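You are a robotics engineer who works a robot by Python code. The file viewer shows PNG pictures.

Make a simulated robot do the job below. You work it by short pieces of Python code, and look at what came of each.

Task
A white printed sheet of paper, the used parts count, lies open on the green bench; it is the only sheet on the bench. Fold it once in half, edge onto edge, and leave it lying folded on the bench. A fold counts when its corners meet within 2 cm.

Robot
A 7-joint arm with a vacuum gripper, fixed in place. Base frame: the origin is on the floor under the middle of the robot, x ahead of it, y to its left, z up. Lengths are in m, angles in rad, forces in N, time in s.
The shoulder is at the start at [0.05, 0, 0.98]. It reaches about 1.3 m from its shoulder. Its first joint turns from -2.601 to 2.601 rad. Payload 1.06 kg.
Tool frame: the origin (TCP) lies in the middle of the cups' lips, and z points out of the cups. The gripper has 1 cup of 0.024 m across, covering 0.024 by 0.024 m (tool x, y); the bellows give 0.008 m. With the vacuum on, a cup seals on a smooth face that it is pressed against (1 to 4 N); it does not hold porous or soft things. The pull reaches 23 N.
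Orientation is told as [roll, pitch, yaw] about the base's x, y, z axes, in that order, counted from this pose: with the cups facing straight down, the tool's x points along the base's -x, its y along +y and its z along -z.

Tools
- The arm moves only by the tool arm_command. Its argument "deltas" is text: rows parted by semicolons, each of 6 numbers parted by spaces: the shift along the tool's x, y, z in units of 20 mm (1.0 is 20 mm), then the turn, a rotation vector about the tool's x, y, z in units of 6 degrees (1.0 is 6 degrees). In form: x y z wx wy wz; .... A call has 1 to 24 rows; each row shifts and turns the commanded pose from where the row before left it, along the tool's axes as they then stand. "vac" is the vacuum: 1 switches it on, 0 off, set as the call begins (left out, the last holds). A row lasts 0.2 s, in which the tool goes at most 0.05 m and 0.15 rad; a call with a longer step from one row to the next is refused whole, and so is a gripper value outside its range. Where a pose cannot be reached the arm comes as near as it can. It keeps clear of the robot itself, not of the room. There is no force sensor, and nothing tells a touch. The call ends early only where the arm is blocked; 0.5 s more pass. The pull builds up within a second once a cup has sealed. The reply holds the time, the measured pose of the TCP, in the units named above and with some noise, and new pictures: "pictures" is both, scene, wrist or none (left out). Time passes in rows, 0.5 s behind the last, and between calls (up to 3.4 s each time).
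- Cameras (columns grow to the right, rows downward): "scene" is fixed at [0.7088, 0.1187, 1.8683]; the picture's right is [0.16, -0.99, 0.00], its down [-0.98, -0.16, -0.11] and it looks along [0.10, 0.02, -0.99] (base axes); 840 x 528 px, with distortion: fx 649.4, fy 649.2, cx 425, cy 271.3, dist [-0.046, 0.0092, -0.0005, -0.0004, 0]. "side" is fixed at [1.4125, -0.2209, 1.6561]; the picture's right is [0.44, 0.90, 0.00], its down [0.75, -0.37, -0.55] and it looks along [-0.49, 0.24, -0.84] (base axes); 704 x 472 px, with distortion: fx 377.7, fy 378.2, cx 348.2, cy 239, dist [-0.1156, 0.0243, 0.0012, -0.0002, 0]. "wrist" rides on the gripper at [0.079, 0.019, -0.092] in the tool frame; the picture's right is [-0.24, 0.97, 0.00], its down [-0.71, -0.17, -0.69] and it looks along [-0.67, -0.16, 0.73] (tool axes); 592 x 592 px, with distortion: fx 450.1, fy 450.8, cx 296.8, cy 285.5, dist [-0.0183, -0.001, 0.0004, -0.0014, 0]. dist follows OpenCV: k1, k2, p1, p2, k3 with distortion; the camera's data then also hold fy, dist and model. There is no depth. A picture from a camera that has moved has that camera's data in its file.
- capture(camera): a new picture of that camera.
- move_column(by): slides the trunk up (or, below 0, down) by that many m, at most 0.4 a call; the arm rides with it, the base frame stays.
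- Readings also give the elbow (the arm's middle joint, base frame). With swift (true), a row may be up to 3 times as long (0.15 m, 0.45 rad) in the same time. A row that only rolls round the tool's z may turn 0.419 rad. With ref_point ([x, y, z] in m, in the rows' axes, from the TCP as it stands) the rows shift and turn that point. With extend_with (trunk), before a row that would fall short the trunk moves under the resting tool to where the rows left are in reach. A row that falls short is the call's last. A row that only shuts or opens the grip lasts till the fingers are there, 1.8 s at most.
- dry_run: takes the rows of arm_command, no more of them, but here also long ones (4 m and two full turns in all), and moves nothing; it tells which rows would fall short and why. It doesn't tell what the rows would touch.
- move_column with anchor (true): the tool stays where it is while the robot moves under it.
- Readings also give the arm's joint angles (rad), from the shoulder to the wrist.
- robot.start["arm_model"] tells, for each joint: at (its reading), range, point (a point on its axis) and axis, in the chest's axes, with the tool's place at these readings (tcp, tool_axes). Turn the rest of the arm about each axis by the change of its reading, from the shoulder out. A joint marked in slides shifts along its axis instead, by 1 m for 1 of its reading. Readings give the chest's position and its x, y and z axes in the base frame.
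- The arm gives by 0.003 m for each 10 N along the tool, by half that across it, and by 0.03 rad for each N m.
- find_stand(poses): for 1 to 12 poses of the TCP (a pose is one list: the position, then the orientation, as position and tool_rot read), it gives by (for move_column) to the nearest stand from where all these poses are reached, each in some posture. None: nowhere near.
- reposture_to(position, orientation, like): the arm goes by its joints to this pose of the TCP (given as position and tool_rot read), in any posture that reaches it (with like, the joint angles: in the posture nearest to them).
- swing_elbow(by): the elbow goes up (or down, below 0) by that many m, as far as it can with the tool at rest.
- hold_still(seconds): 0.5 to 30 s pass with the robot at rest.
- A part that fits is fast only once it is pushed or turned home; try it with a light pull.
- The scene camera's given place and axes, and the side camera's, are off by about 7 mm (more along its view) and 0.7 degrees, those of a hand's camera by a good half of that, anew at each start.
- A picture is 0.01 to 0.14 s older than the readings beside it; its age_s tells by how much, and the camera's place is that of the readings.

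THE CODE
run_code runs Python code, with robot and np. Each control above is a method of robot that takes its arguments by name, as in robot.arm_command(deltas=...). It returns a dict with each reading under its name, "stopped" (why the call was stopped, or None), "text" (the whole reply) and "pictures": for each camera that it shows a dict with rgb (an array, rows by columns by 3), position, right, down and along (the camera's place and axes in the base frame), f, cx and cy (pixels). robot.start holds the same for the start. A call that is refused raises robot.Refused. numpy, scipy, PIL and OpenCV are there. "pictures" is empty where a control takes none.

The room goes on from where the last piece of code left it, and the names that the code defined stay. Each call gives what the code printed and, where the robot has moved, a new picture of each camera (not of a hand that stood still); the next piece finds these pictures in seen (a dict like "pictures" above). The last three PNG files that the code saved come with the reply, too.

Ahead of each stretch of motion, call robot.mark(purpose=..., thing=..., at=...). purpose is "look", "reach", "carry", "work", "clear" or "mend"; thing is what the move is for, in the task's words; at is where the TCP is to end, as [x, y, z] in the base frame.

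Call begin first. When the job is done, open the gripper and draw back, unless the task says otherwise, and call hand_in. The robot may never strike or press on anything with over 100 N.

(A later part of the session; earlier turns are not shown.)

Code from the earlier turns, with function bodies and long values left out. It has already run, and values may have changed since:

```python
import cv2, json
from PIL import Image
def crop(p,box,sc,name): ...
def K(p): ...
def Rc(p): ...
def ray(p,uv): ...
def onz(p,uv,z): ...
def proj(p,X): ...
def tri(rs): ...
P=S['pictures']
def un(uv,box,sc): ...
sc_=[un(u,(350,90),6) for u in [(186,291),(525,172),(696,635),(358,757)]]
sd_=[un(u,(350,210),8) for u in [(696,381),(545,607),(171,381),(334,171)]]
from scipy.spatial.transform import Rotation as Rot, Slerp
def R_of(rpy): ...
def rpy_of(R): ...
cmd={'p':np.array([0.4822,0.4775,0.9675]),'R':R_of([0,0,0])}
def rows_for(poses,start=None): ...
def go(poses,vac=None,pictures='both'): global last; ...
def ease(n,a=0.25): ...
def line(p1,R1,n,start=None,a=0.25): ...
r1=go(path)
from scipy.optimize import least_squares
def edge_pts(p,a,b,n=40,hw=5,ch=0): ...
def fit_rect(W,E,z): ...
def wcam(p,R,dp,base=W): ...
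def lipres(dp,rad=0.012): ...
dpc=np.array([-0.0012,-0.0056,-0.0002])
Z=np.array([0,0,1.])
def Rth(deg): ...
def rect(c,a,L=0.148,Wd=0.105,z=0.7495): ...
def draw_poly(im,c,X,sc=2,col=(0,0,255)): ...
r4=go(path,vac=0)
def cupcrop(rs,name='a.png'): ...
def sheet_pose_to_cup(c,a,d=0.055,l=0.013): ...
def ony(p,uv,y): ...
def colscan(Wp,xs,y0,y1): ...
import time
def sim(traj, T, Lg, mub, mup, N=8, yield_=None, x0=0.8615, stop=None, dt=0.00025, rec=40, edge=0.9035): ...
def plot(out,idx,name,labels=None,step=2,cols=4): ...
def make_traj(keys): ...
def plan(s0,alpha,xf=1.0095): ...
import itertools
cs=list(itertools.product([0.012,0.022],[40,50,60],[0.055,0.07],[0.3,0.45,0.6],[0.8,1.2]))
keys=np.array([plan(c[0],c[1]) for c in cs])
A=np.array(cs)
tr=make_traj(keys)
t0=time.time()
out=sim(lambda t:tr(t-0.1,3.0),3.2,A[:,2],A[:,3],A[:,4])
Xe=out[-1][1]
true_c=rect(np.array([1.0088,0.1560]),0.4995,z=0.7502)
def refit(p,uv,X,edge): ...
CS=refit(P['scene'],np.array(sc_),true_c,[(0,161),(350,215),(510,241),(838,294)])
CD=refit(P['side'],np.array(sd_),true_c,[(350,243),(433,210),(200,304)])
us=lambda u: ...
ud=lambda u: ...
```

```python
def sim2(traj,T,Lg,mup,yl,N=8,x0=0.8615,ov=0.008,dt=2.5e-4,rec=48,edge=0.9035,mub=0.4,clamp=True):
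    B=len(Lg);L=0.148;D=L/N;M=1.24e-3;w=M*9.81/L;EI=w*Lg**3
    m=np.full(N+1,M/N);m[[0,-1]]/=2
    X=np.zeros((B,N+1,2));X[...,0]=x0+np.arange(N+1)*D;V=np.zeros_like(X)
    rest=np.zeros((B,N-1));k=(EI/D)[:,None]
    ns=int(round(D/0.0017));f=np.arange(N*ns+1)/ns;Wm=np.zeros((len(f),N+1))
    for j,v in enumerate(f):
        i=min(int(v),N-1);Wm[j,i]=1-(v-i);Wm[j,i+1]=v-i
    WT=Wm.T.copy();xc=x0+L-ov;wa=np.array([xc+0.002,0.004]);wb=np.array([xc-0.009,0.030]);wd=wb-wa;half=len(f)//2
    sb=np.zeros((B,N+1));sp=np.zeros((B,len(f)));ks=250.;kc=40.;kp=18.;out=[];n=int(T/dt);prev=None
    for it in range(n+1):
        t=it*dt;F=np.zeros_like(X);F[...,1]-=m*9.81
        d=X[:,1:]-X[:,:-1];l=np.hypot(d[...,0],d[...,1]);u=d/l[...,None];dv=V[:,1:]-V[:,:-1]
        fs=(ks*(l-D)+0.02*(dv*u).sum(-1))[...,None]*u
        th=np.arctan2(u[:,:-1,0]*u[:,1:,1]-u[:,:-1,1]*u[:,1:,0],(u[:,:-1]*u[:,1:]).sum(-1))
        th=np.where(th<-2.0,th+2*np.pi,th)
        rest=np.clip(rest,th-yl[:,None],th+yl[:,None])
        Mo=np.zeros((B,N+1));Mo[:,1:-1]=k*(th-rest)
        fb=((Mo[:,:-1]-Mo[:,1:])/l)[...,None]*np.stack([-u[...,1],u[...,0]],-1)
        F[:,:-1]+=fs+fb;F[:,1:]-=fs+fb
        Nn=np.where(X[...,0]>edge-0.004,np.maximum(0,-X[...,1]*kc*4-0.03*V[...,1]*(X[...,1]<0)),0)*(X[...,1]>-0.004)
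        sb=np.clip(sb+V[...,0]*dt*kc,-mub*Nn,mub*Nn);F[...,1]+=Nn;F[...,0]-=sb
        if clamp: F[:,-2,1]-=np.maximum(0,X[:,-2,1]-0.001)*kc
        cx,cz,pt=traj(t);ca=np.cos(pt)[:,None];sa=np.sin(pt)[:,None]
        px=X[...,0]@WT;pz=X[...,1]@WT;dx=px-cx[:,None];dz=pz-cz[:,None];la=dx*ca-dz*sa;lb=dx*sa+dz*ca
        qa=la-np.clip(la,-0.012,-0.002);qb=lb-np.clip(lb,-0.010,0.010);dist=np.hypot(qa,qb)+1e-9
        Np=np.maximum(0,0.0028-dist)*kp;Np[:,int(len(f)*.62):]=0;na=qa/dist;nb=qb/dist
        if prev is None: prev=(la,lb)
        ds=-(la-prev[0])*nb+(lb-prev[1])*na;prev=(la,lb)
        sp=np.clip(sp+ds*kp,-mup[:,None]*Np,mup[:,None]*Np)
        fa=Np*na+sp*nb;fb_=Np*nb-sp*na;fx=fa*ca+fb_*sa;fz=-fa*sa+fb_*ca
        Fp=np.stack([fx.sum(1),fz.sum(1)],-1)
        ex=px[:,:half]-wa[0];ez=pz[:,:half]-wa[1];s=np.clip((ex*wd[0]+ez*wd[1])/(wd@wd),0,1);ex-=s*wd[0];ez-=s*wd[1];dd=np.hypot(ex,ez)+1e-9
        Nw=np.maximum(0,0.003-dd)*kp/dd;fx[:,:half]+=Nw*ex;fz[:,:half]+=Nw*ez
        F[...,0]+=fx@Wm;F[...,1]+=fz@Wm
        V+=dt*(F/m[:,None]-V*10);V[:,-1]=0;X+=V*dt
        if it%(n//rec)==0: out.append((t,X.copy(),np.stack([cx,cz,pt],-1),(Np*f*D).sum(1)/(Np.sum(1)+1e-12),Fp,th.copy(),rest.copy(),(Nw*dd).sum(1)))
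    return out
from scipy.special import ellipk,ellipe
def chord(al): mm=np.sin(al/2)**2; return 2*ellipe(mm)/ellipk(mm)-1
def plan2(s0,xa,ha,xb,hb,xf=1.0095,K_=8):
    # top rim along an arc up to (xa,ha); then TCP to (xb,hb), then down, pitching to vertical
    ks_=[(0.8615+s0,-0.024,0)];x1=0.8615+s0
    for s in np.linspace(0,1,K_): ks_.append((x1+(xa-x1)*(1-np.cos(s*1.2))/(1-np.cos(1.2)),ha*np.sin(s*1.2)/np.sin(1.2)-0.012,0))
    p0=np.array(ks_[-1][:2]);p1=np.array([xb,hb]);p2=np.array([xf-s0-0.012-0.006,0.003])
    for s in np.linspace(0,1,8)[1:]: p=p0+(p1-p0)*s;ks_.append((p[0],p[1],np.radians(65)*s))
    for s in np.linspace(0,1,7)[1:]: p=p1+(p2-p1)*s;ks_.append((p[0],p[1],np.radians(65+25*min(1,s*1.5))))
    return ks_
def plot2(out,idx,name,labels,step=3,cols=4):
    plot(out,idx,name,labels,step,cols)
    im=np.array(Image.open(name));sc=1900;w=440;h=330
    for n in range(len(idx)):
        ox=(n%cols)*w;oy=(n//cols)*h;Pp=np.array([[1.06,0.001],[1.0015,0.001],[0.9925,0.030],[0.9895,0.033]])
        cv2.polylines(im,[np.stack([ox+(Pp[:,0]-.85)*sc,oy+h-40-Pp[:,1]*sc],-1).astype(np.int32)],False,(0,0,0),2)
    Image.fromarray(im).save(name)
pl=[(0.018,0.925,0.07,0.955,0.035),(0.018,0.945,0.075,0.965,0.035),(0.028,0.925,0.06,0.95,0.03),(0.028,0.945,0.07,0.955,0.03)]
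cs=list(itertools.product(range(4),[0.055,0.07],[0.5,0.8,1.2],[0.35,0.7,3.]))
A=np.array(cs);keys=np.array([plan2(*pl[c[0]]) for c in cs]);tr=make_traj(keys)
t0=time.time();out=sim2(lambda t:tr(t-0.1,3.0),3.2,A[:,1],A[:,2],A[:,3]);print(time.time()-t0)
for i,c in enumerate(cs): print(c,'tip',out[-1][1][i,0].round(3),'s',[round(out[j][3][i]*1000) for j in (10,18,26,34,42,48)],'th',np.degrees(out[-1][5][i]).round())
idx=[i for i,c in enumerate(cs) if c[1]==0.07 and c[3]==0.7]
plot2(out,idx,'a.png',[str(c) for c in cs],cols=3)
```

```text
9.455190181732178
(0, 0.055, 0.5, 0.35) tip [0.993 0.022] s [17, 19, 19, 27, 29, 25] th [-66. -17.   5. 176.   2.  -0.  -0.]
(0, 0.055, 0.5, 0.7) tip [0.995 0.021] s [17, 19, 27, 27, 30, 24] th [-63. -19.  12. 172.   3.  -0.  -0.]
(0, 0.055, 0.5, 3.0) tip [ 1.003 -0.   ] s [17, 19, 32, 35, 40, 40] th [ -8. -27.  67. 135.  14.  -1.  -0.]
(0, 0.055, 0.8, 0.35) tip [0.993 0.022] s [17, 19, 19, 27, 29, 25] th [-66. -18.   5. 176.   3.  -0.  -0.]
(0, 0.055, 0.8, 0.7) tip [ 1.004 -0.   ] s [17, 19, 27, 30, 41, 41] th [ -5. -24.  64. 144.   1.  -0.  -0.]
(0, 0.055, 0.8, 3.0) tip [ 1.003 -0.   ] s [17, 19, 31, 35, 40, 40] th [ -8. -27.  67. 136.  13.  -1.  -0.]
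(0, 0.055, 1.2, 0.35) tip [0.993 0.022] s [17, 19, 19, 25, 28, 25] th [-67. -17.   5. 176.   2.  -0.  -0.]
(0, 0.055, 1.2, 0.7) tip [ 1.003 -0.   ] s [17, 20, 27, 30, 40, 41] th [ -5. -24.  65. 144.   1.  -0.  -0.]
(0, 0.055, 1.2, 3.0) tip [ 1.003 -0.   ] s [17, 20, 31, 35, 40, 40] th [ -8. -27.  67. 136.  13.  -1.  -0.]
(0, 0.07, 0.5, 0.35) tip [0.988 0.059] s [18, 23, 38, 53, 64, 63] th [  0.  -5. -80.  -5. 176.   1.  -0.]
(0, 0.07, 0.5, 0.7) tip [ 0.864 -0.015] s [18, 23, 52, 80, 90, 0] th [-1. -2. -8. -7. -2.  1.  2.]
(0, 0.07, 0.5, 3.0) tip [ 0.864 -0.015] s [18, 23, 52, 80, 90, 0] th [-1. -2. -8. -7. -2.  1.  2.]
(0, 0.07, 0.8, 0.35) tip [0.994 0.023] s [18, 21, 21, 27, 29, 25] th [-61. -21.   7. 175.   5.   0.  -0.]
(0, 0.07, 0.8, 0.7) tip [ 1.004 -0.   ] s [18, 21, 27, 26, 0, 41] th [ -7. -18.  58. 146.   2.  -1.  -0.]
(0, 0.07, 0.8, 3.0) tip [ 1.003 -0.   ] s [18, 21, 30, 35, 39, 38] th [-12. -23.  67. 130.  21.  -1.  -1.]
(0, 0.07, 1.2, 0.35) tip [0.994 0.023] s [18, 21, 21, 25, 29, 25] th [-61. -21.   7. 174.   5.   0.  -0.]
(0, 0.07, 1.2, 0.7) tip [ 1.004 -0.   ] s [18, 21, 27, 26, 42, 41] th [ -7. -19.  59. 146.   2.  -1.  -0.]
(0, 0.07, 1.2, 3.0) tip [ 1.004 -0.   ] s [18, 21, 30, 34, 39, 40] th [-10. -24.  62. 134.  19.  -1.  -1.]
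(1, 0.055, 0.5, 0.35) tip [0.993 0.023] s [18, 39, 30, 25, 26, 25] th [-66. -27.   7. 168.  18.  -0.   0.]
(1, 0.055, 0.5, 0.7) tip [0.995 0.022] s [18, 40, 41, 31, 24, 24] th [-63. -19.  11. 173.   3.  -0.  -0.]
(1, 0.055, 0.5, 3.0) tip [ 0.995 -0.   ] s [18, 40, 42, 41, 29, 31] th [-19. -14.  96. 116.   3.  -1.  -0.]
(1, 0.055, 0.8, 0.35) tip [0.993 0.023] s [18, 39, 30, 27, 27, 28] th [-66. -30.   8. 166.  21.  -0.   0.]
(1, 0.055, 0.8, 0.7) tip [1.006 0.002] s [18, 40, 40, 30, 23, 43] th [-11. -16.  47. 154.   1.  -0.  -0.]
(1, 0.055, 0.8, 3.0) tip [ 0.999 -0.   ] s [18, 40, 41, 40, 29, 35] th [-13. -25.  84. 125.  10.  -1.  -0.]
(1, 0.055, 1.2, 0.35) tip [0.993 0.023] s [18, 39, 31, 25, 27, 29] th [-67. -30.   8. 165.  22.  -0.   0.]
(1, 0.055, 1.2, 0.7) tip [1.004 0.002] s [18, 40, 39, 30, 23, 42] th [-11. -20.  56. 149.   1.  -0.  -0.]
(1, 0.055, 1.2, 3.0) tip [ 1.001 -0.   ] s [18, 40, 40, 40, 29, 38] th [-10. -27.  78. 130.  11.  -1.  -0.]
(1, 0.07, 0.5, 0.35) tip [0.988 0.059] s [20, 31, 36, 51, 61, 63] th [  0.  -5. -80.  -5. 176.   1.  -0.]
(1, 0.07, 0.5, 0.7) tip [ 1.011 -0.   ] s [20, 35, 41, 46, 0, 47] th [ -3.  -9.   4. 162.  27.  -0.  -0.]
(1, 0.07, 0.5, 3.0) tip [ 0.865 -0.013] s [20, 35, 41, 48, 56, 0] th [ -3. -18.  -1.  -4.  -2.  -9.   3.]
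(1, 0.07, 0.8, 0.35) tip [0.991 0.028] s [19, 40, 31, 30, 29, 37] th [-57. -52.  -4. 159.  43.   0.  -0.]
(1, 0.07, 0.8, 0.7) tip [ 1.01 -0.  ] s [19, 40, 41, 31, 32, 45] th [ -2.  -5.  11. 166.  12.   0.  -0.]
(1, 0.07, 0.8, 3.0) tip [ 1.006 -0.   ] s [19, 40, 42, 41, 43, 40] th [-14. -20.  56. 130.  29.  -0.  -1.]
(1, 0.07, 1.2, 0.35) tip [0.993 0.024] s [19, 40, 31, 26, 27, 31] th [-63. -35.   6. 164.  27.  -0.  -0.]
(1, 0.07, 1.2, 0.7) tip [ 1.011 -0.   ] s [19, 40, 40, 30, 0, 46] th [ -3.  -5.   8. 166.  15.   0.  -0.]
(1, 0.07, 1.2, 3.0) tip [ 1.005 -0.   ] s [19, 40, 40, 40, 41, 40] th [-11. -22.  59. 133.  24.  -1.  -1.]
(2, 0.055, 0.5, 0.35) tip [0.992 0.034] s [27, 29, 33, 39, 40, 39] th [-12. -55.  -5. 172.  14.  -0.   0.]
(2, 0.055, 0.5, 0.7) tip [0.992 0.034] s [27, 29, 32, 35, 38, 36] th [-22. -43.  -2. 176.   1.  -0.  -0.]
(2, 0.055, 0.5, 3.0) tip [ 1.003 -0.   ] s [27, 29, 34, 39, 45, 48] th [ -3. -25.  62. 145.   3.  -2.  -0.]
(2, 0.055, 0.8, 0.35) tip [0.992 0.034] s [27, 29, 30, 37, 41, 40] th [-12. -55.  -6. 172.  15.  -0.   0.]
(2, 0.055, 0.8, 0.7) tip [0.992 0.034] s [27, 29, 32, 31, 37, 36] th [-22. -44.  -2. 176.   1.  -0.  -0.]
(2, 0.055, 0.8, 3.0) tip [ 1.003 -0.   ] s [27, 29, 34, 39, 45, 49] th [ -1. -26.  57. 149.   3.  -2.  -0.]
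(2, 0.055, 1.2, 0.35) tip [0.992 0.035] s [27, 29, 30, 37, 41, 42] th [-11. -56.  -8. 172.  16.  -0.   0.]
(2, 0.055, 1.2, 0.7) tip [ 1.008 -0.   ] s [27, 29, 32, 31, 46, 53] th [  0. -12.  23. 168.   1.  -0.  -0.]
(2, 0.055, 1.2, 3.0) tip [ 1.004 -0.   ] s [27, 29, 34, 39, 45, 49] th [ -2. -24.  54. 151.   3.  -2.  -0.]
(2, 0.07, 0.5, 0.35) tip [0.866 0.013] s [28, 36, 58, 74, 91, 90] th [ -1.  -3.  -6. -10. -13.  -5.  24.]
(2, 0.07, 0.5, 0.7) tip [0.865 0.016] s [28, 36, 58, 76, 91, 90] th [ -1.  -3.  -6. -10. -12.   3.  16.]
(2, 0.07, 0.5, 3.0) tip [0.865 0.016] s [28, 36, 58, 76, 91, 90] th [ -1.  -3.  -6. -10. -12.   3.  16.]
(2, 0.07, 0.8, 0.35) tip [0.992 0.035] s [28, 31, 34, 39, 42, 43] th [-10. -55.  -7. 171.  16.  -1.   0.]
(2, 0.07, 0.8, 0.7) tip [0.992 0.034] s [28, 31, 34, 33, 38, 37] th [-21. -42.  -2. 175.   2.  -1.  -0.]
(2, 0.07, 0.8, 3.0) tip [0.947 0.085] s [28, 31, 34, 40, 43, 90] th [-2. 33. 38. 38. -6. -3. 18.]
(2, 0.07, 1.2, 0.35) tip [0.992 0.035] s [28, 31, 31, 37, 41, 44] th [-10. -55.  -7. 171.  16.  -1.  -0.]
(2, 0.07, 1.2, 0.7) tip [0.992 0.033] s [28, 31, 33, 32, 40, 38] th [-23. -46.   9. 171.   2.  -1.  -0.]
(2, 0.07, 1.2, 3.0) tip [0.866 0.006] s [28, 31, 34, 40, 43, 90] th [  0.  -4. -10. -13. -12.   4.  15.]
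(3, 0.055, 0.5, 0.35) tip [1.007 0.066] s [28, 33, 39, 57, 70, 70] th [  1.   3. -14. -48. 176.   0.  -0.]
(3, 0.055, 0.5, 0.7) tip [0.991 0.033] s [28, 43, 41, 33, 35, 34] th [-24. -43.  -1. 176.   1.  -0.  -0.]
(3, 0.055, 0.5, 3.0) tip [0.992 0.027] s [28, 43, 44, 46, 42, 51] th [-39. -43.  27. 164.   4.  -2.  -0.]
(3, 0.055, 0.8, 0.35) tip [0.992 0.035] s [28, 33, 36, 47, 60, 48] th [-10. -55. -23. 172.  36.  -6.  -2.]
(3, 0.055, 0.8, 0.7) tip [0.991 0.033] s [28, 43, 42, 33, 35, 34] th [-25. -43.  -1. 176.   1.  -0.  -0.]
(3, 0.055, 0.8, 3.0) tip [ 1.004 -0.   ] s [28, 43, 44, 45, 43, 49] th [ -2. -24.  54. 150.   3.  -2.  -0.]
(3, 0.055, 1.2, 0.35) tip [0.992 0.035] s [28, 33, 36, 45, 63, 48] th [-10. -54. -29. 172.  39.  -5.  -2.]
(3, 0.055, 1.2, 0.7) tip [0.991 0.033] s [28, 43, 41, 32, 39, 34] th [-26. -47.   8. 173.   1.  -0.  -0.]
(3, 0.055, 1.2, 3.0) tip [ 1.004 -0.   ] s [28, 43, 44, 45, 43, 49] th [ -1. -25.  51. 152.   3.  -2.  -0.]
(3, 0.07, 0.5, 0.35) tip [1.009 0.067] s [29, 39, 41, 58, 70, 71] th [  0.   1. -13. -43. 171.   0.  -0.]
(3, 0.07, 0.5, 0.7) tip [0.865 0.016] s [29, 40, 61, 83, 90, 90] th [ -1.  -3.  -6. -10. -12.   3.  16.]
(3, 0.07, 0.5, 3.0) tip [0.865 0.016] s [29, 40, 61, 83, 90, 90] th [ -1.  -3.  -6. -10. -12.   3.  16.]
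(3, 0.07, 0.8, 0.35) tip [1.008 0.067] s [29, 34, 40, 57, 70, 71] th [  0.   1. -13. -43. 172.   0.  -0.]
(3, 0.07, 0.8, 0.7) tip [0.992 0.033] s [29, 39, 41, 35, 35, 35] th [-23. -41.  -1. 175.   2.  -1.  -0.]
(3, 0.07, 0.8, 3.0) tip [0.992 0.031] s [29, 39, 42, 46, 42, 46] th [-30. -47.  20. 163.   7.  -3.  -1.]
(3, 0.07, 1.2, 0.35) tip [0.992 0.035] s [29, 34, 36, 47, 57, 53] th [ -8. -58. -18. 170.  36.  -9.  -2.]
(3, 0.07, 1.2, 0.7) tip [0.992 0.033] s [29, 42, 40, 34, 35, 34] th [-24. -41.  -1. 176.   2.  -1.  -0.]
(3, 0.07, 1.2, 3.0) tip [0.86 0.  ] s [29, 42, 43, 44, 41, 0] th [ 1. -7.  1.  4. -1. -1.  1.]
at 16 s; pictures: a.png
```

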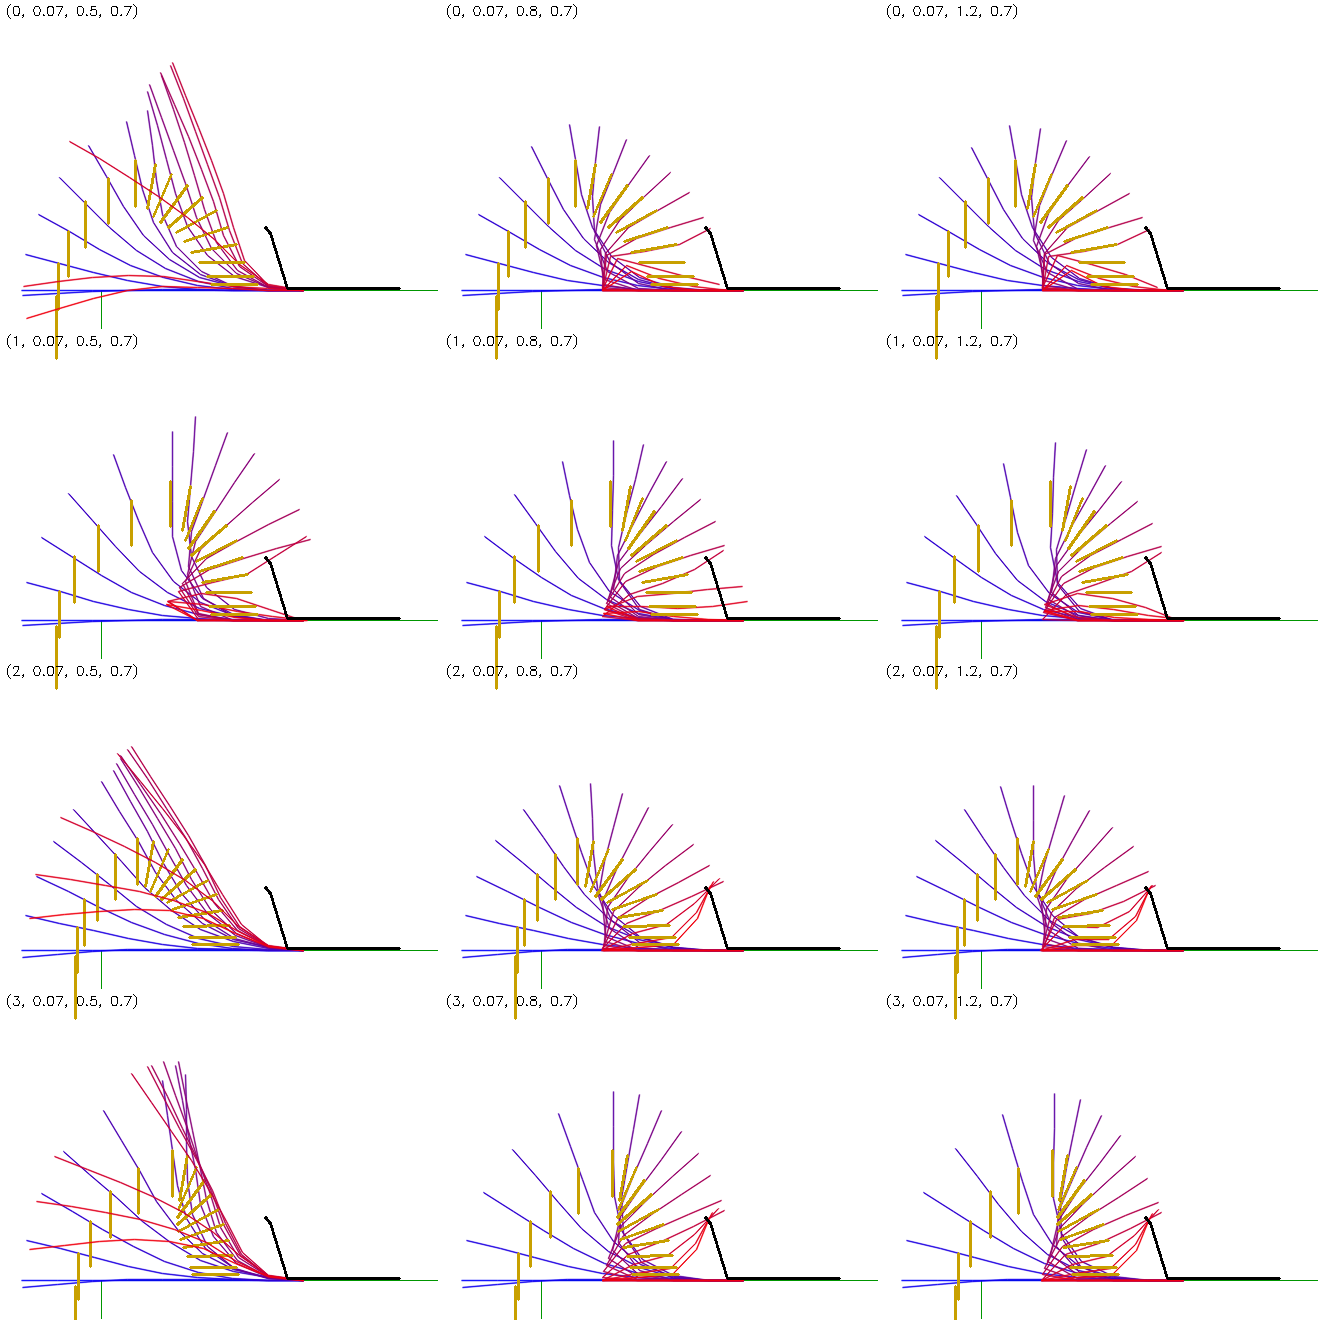

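```python
caps=np.array([onz(CS,us(u),0.7647) for u in[(323,670),(511,702),(686,783),(356,864),(569,928)]]);print(caps)
tc_y=np.array([1.0316,0.3675]);best=[]
for x in np.arange(0.99,1.06,0.001):
    for y in np.arange(0.34,0.40,0.001):
        cl=np.linalg.norm(caps[:,:2]-[x,y],axis=1).min()-0.0155-0.012;best.append((cl,np.hypot(x-tc_y[0],y-tc_y[1]),x,y))
best=np.array(best)
for lim in(.004,.006,.008):
    b=best[best[:,0]>lim];print(lim,b[b[:,1].argmin()])
b=best[best[:,0]>0.006];b=b[b[:,1].argmin()]
def bez(pts,n,Ra,Rb,a=0.25,rs=None):
    pts=np.array(pts,float);t=np.linspace(0,1,300)[:,None];cur=np.repeat(pts[:,None],300,1)
    while len(cur)>1: cur=cur[:-1]*(1-t)+cur[1:]*t
    cur=cur[0];sl=np.r_[0,np.cumsum(np.linalg.norm(np.diff(cur,axis=0),axis=1))];w=Rot.from_matrix(Ra.T@Rb).as_rotvec()
    return [(np.array([np.interp(s*sl[-1],sl,cur[:,k]) for k in range(3)]),Ra@Rot.from_rotvec(w*(s if rs is None else rs(s))).as_matrix()) for s in ease(n,a)]
pre=np.array([b[2],b[3],0.80]);Ry=R_of([0,0,-np.pi/2-0.094]);p0=cmd['p']
path=bez([p0,p0+Z*0.11,pre+Z*0.06,pre],11,cmd['R'],Ry)
print(np.array([p for p,_ in path]))
robot.mark(purpose="reach",thing="yellow tray, as a paperweight",at=[float(v) for v in pre])
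r8=go(path)
```

```text
[[1.0635 0.4208 0.7647]
 [1.0624 0.3649 0.7647]
 [1.0464 0.3104 0.7647]
 [1.0077 0.4008 0.7647]
 [0.9985 0.3364 0.7647]]
0.004 [0.004  0.0008 1.031  0.367 ]
0.006 [0.006  0.0026 1.029  0.367 ]
0.008 [0.008  0.0046 1.027  0.367 ]
[[0.9894 0.1642 0.7525]
 [0.9901 0.1674 0.77  ]
 [0.9928 0.1815 0.796 ]
 [0.9976 0.2061 0.8169]
 [1.0033 0.2355 0.8301]
 [1.0095 0.2669 0.8372]
 [1.0157 0.2991 0.8386]
 [1.0219 0.3309 0.8338]
 [1.027  0.3569 0.8207]
 [1.0289 0.3663 0.8059]
 [1.029  0.367  0.8   ]]
clock: 18.9
position: [1.0266, 0.367, 0.8008]
tool_rot: [-0.002, -0.001, -1.663]
joint angles: [-0.358, 1.583, 0.284, 0.279, 0.002, -1.585, 2.023]
elbow: [0.9334, 0.3308, 0.9936]
joints allow a turn about the tool's z of: [0.873, -4.887]
trunk travel left (down, up): [-0.475, 0.235]
chest position: [-0.0005, 0.0005, 0.9796]
chest axes: [[1.0, 0.0, -0.0001], [0.0, 1.0, -0.0002], [0.0001, 0.0002, 1.0]]
cmd [1.029 0.367 0.8  ] [ 0.      0.     -1.6648] err [-0.0024 -0.      0.0008] stopped None
at 19 s; pictures: scene, wrist, side
```

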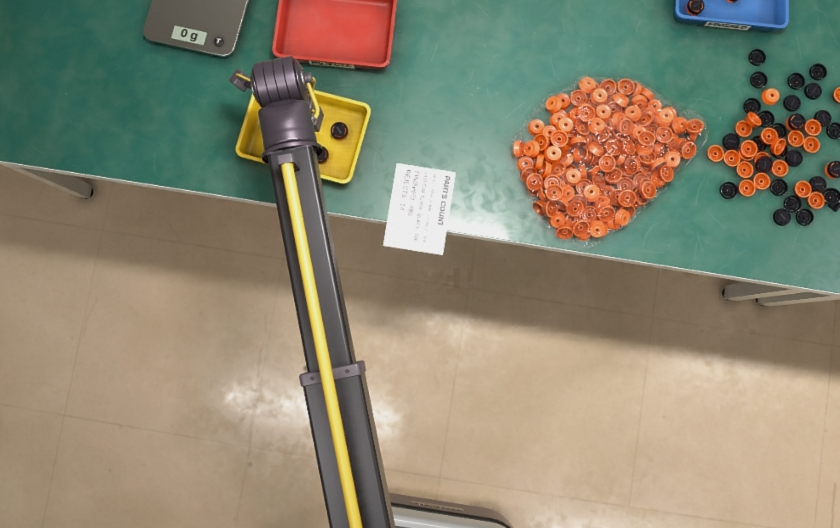

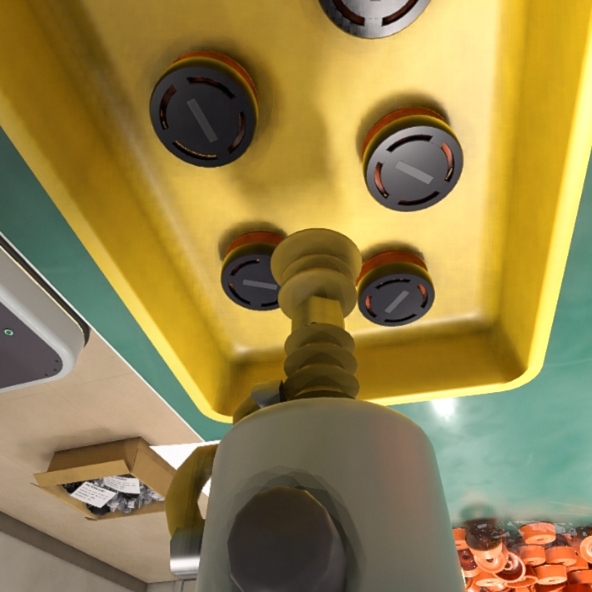

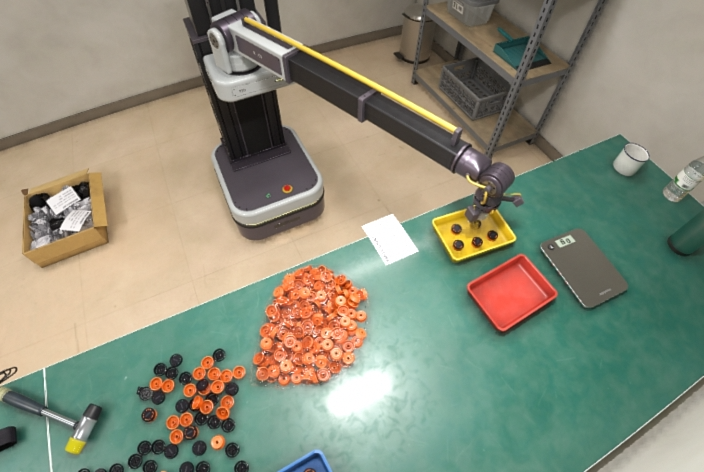

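```python
off=np.array([-0.0012,-0.0006,0.0005])
W8=r8['pictures']['wrist'];c8=wcam(cmd['p']+off,cmd['R'],dpc)
for z in(0.762,0.7647):
    print(z,[onz(c8,u,z)[:2] for u in[(202,120),(414,172),(260,285),(397,302)]], np.linalg.norm(onz(c8,(364,170),z)-onz(c8,(464,166),z)))
fr=edge_pts(W8,(3,131),(195,403),ch=0);bk=edge_pts(W8,(590,170),(543,360),ch=0);rt=edge_pts(W8,(395,405),(505,390),ch=2)
for z in(0.779,0.783):
    for nm,pp in(('front',fr),('back',bk),('right',rt)):
        Y=np.array([onz(c8,u,z) for u in pp]);print(z,nm,Y[2],Y[-3],np.degrees(np.arctan2(*(Y[2]-Y[-3])[[1,0]])))
print('floor',[onz(c8,u,0.7525) for u in[(120,160),(225,345),(500,200),(490,312),(400,330)]])
sc8=seen['scene'];crop(sc8,(370,150,470,270),8,'a.png');crop(W8,(0,0,592,440),2,'b.png')
```

```text
0.762 [array([1.0043, 0.3994]), array([1.0611, 0.3616]), array([0.9953, 0.3317]), array([1.0451, 0.3041])] 0.032048124242150554
0.7647 [array([1.0053, 0.4002]), array([1.0609, 0.3633]), array([0.9964, 0.334 ]), array([1.0451, 0.307 ])] 0.03138607423867831
0.779 front [0.9588 0.4121 0.779 ] [0.9478 0.3079 0.779 ] 83.98077276762075
0.779 back [1.1054 0.3512 0.779 ] [1.0983 0.28   0.779 ] 84.34043189047146
0.779 right [1.0374 0.2556 0.779 ] [1.0767 0.251  0.779 ] 173.36558910470097
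0.783 front [0.9619 0.4132 0.783 ] [0.9513 0.3126 0.783 ] 83.98077276762072
0.783 back [1.1034 0.3545 0.783 ] [1.0966 0.2857 0.783 ] 84.34043189047141
0.783 right [1.0377 0.2622 0.783 ] [1.0757 0.2578 0.783 ] 173.36558910470097
floor [array([0.9685, 0.3929, 0.7525]), array([0.9602, 0.2922, 0.7525]), array([1.0901, 0.3341, 0.7525]), array([1.0838, 0.2736, 0.7525]), array([1.0428, 0.275 , 0.7525])]
at 19 s; pictures: a.png, b.png
```

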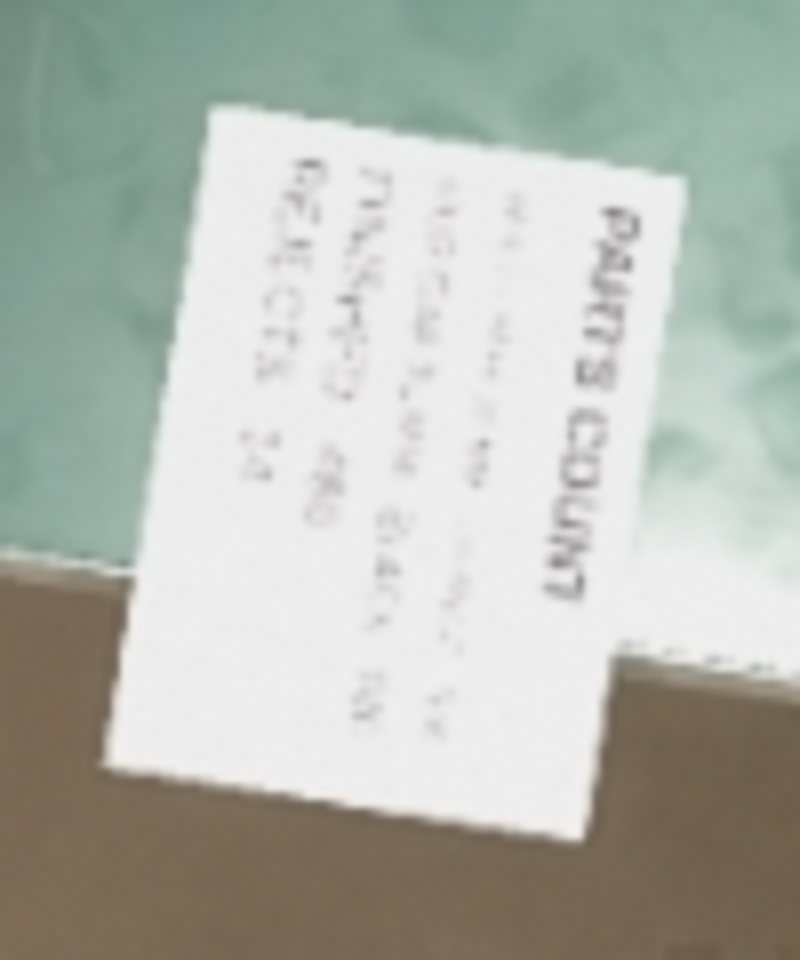

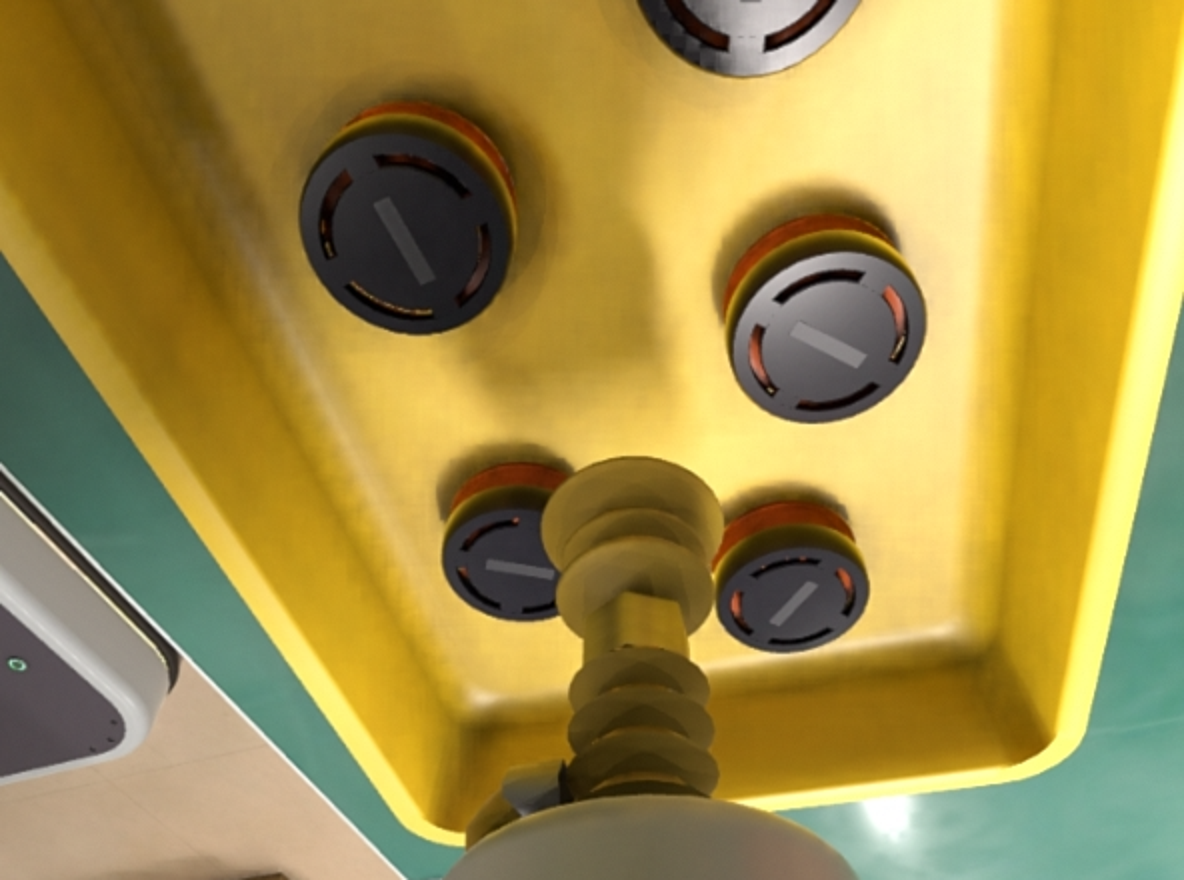

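```python
sh=np.array([onz(CS,un(u,(370,150),8),z) for u,z in[((211,103),.7502),((686,178),.7502),((583,842),.7457),((104,766),.7457)]]);print(sh)
gy=np.array([1.0278,0.3672,0.7500]);Ry=R_of([0,0,-np.pi/2-np.radians(5.85)])
robot.mark(purpose="reach",thing="yellow tray, as a paperweight",at=[float(v) for v in gy])
p0=cmd['p'].copy()
r9=go([(np.r_[gy[:2],p0[2]+(gy[2]-p0[2])*s],Ry) for s in(.15,.45,.72,.89,.97,1)],pictures='wrist')
cupcrop([r1,r4,r9])
```

```text
[[1.0087 0.2042 0.7502]
 [1.0085 0.0987 0.7502]
 [0.8606 0.0986 0.7457]
 [0.8608 0.2038 0.7457]]
clock: 20.2
position: [1.0268, 0.3659, 0.7523]
tool_rot: [0.0, 0.002, -1.671]
joint angles: [-0.36, 1.536, 0.284, 0.279, 0.002, -1.538, 2.032]
elbow: [0.9324, 0.3283, 0.949]
joints allow a turn about the tool's z of: [0.873, -4.887]
trunk travel left (down, up): [-0.475, 0.235]
chest position: [-0.0007, 0.0004, 0.9797]
chest axes: [[1.0, 0.0, 0.0001], [0.0, 1.0, 0.0], [-0.0001, 0.0, 1.0]]
cmd [1.0278 0.3672 0.75  ] [ 0.      0.     -1.6729] err [-0.001  -0.0013  0.0023] stopped None
at 20 s; pictures: scene, wrist, side, a.png
```

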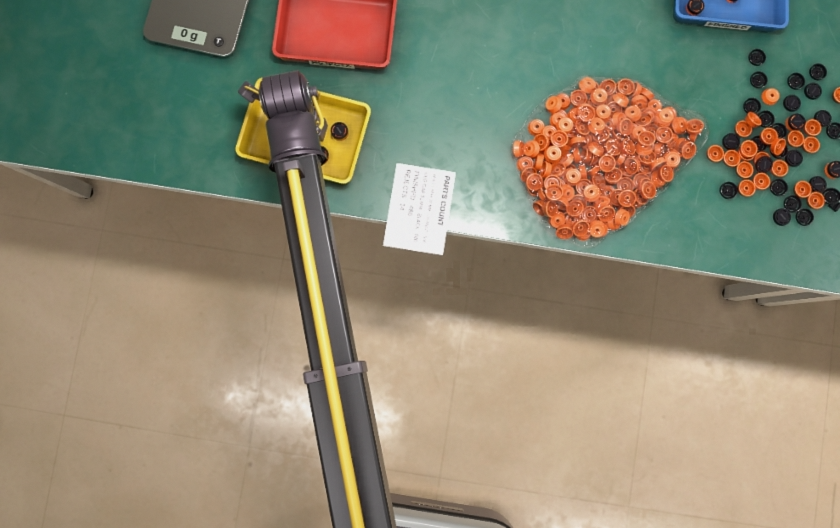

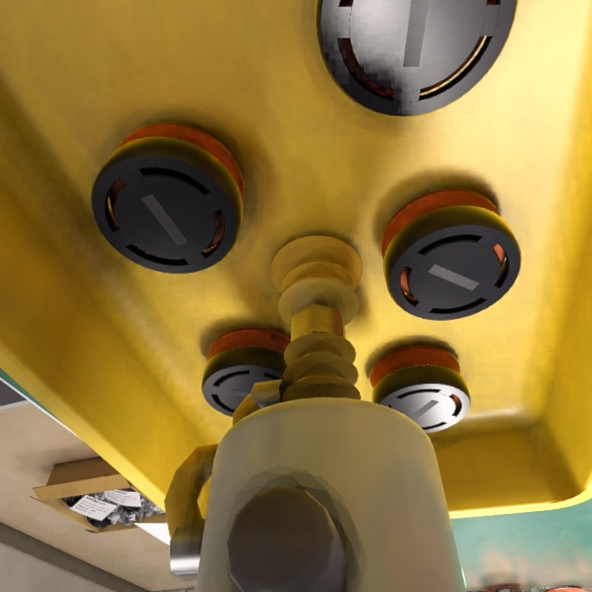

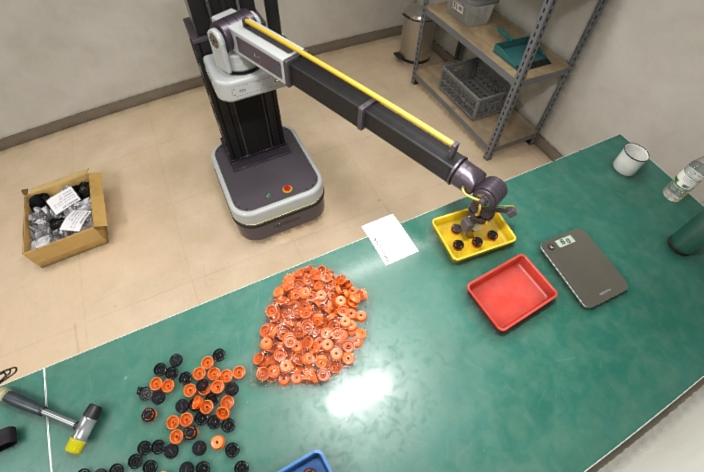

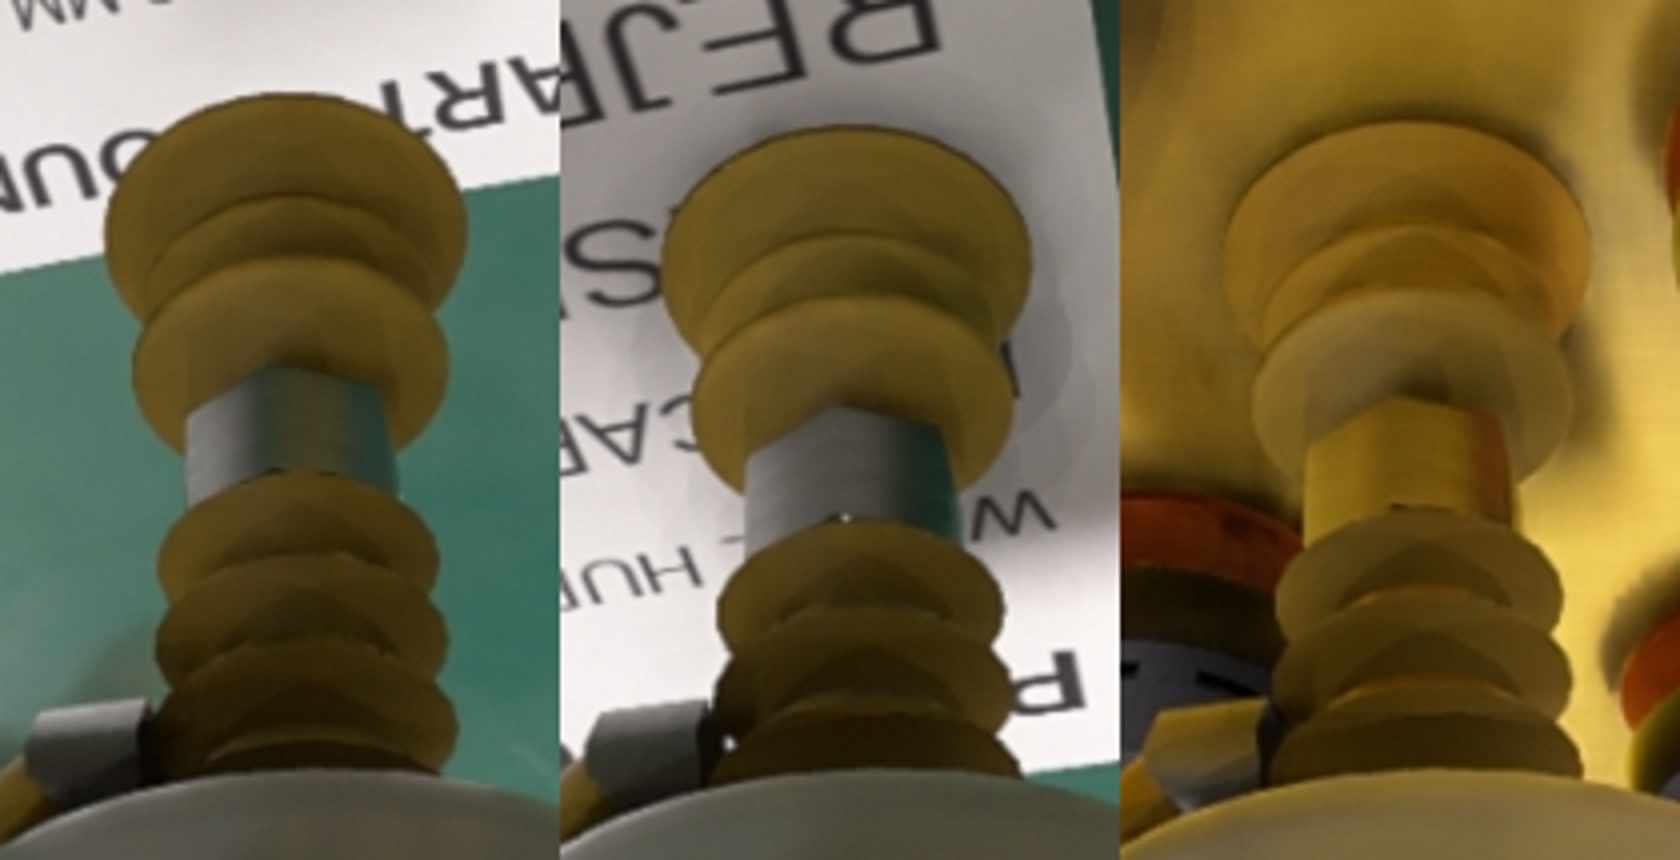

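```python
robot.mark(purpose="carry",thing="yellow tray, as a paperweight",at=[1.0609,0.156,0.7505])
r10=go([(gy,Ry)]*5+[(gy+Z*0.02*s,Ry) for s in(.12,.4,.75,1)],vac=1)
```

```text
clock: 22.9
position: [1.0268, 0.3674, 0.7694]
tool_rot: [0.0, 0.002, -1.671]
joint angles: [-0.36, 1.555, 0.284, 0.278, 0.002, -1.555, 2.032]
elbow: [0.9342, 0.33, 0.965]
joints allow a turn about the tool's z of: [0.873, -4.887]
trunk travel left (down, up): [-0.475, 0.235]
chest position: [-0.0006, 0.0005, 0.9796]
chest axes: [[1.0, 0.0, 0.0], [0.0, 1.0, -0.0001], [0.0, 0.0001, 1.0]]
cmd [1.0278 0.3672 0.77  ] [ 0.      0.     -1.6729] err [-0.001   0.0002 -0.0006] stopped None
at 23 s; pictures: scene, wrist, side
```

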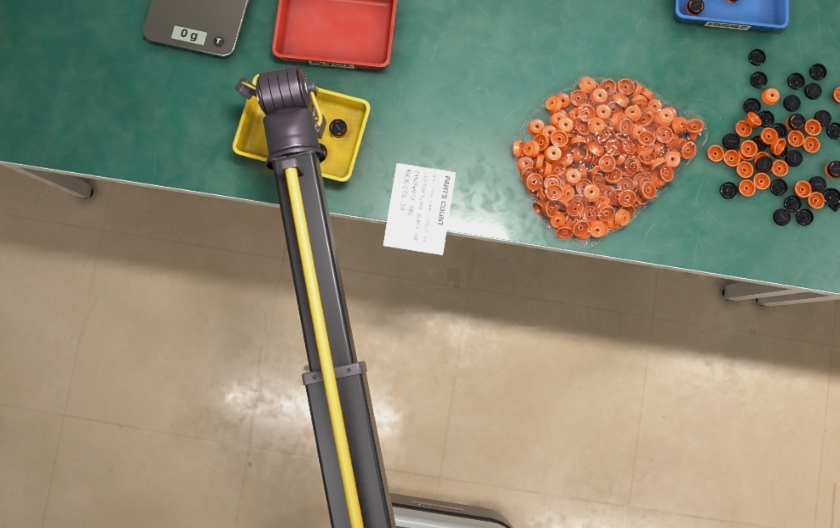

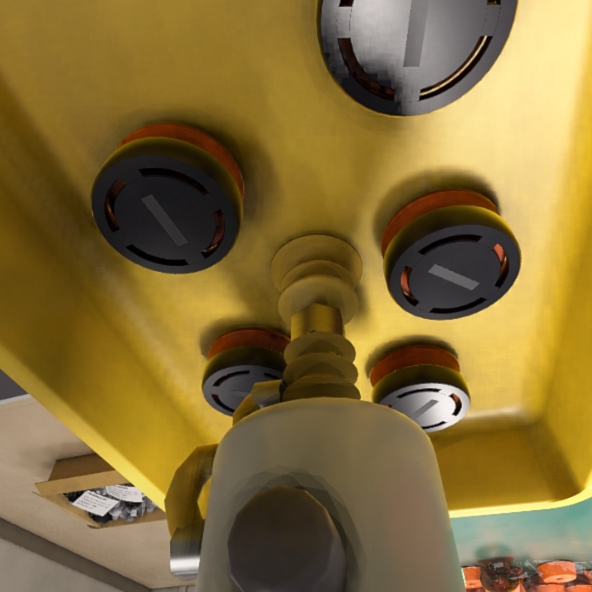

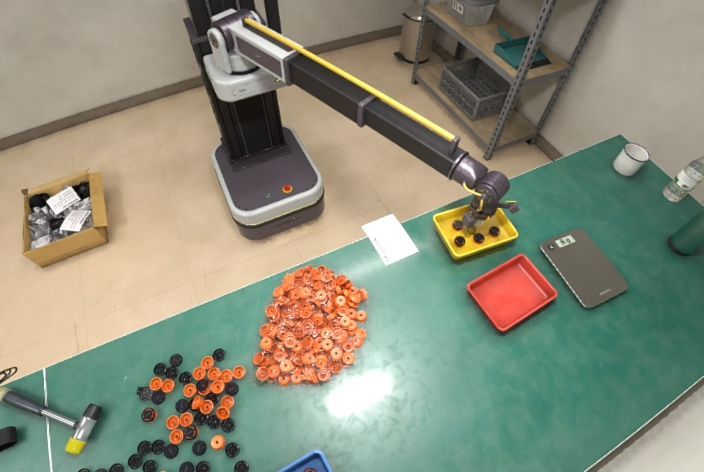

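```python
py=np.array([1.0609,0.156,0.7505]);Rq=R_of([0,0,-np.pi/2]);p0=cmd['p'].copy()
mid=np.r_[py[:2],0.766]
path=bez([p0,np.array([1.04,0.27,0.776]),np.r_[py[:2],0.776],mid],11,Ry,Rq,a=0.35)+[(np.r_[py[:2],z],Rq) for z in(0.759,0.754,0.7515,0.7505)]
r11=go(path)
crop(robot.capture(camera='side')['pictures']['side'],(340,200,480,320),8,'b.png')
```

```text
clock: 26.0
position: [1.0604, 0.1564, 0.7515]
tool_rot: [0.0, -0.001, -1.575]
joint angles: [-0.152, 1.538, 0.274, 0.269, -0.002, -1.538, 1.726]
elbow: [0.9637, 0.1407, 0.947]
joints allow a turn about the tool's z of: [1.222, -4.712]
trunk travel left (down, up): [-0.475, 0.235]
chest position: [-0.0008, 0.0004, 0.9797]
chest axes: [[1.0, 0.0, 0.0002], [0.0, 1.0, 0.0], [-0.0002, 0.0, 1.0]]
cmd [1.0609 0.156  0.7505] [ 0.      0.     -1.5708] err [-0.0005  0.0004  0.001 ] stopped None
at 26 s; pictures: scene, wrist, side, b.png
```

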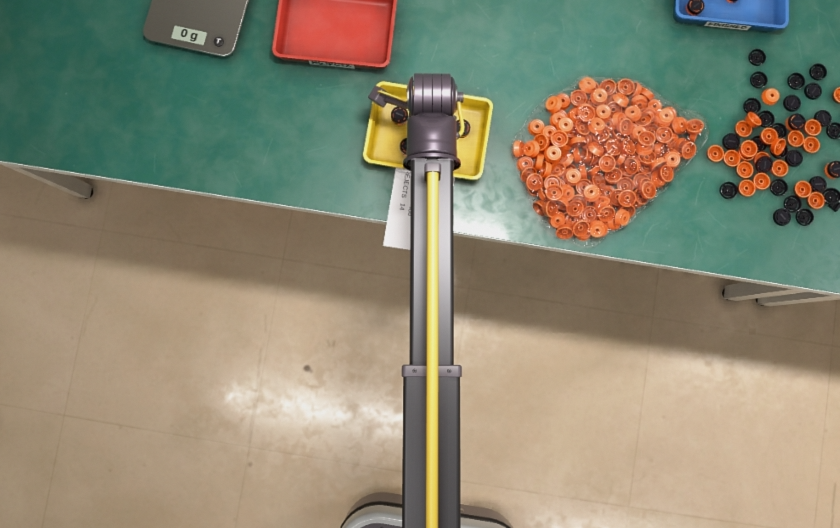

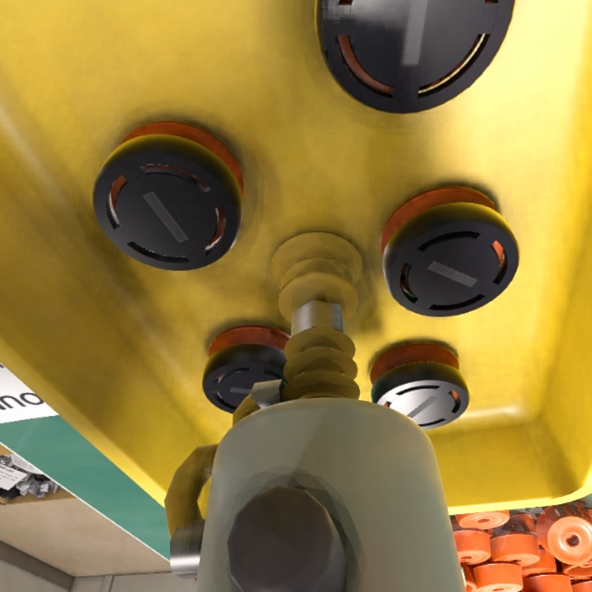

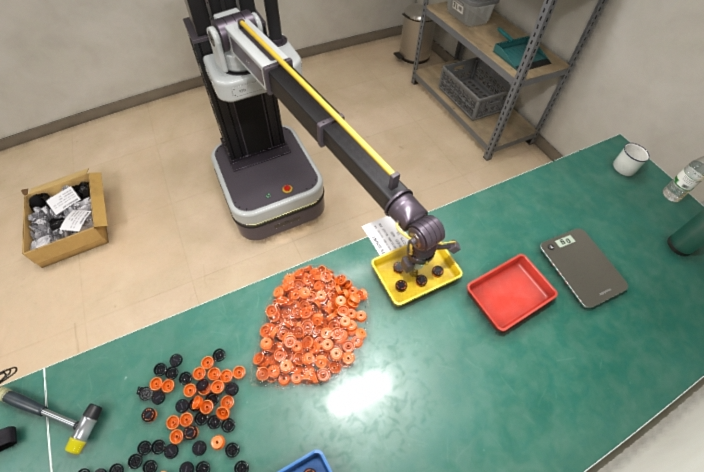

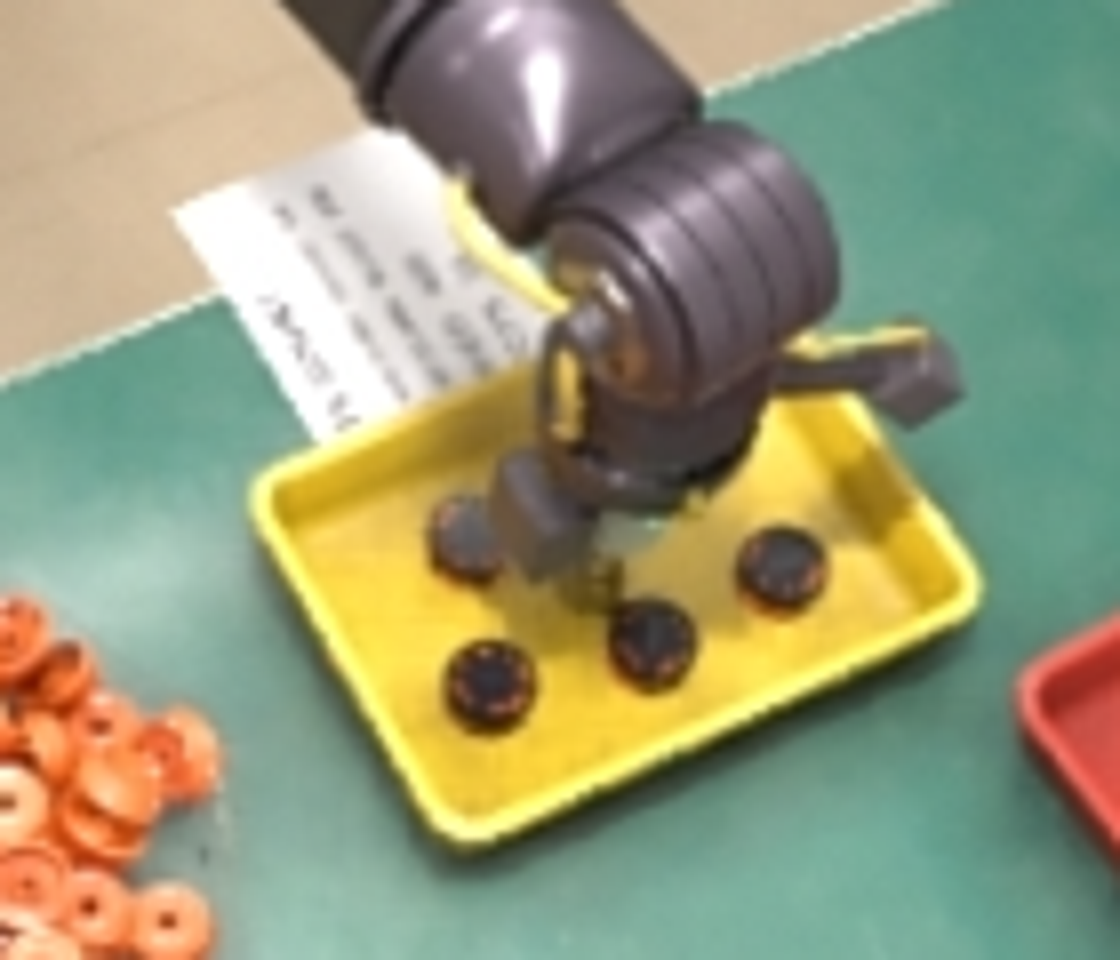

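```python
s11=seen['scene'];crop(s11,(355,140,500,260),8,'a.png')
e1=edge_pts(s11,(372,163.5),(404,169),n=10,hw=3,ch=0);e2=edge_pts(s11,(457,177),(472,179.5),n=6,hw=3,ch=0)
for z in (0.752,0.783): print(z,np.array([onz(CS,u,z)[:2] for u in np.r_[e1[:5],e2]]).T)
```

```text
0.752 [[1.0011 1.0008 1.0005 1.0004 1.0005 0.999  0.9995 0.9997 0.9992 0.9994
  0.9992]
 [0.2421 0.2364 0.2307 0.225  0.2193 0.093  0.0882 0.0834 0.0786 0.0738
  0.0691]]
0.783 [[0.9931 0.9927 0.9924 0.9924 0.9924 0.991  0.9914 0.9917 0.9912 0.9913
  0.9912]
 [0.2386 0.233  0.2275 0.222  0.2165 0.0936 0.089  0.0843 0.0797 0.075
  0.0704]]
at 26 s; pictures: a.png
```

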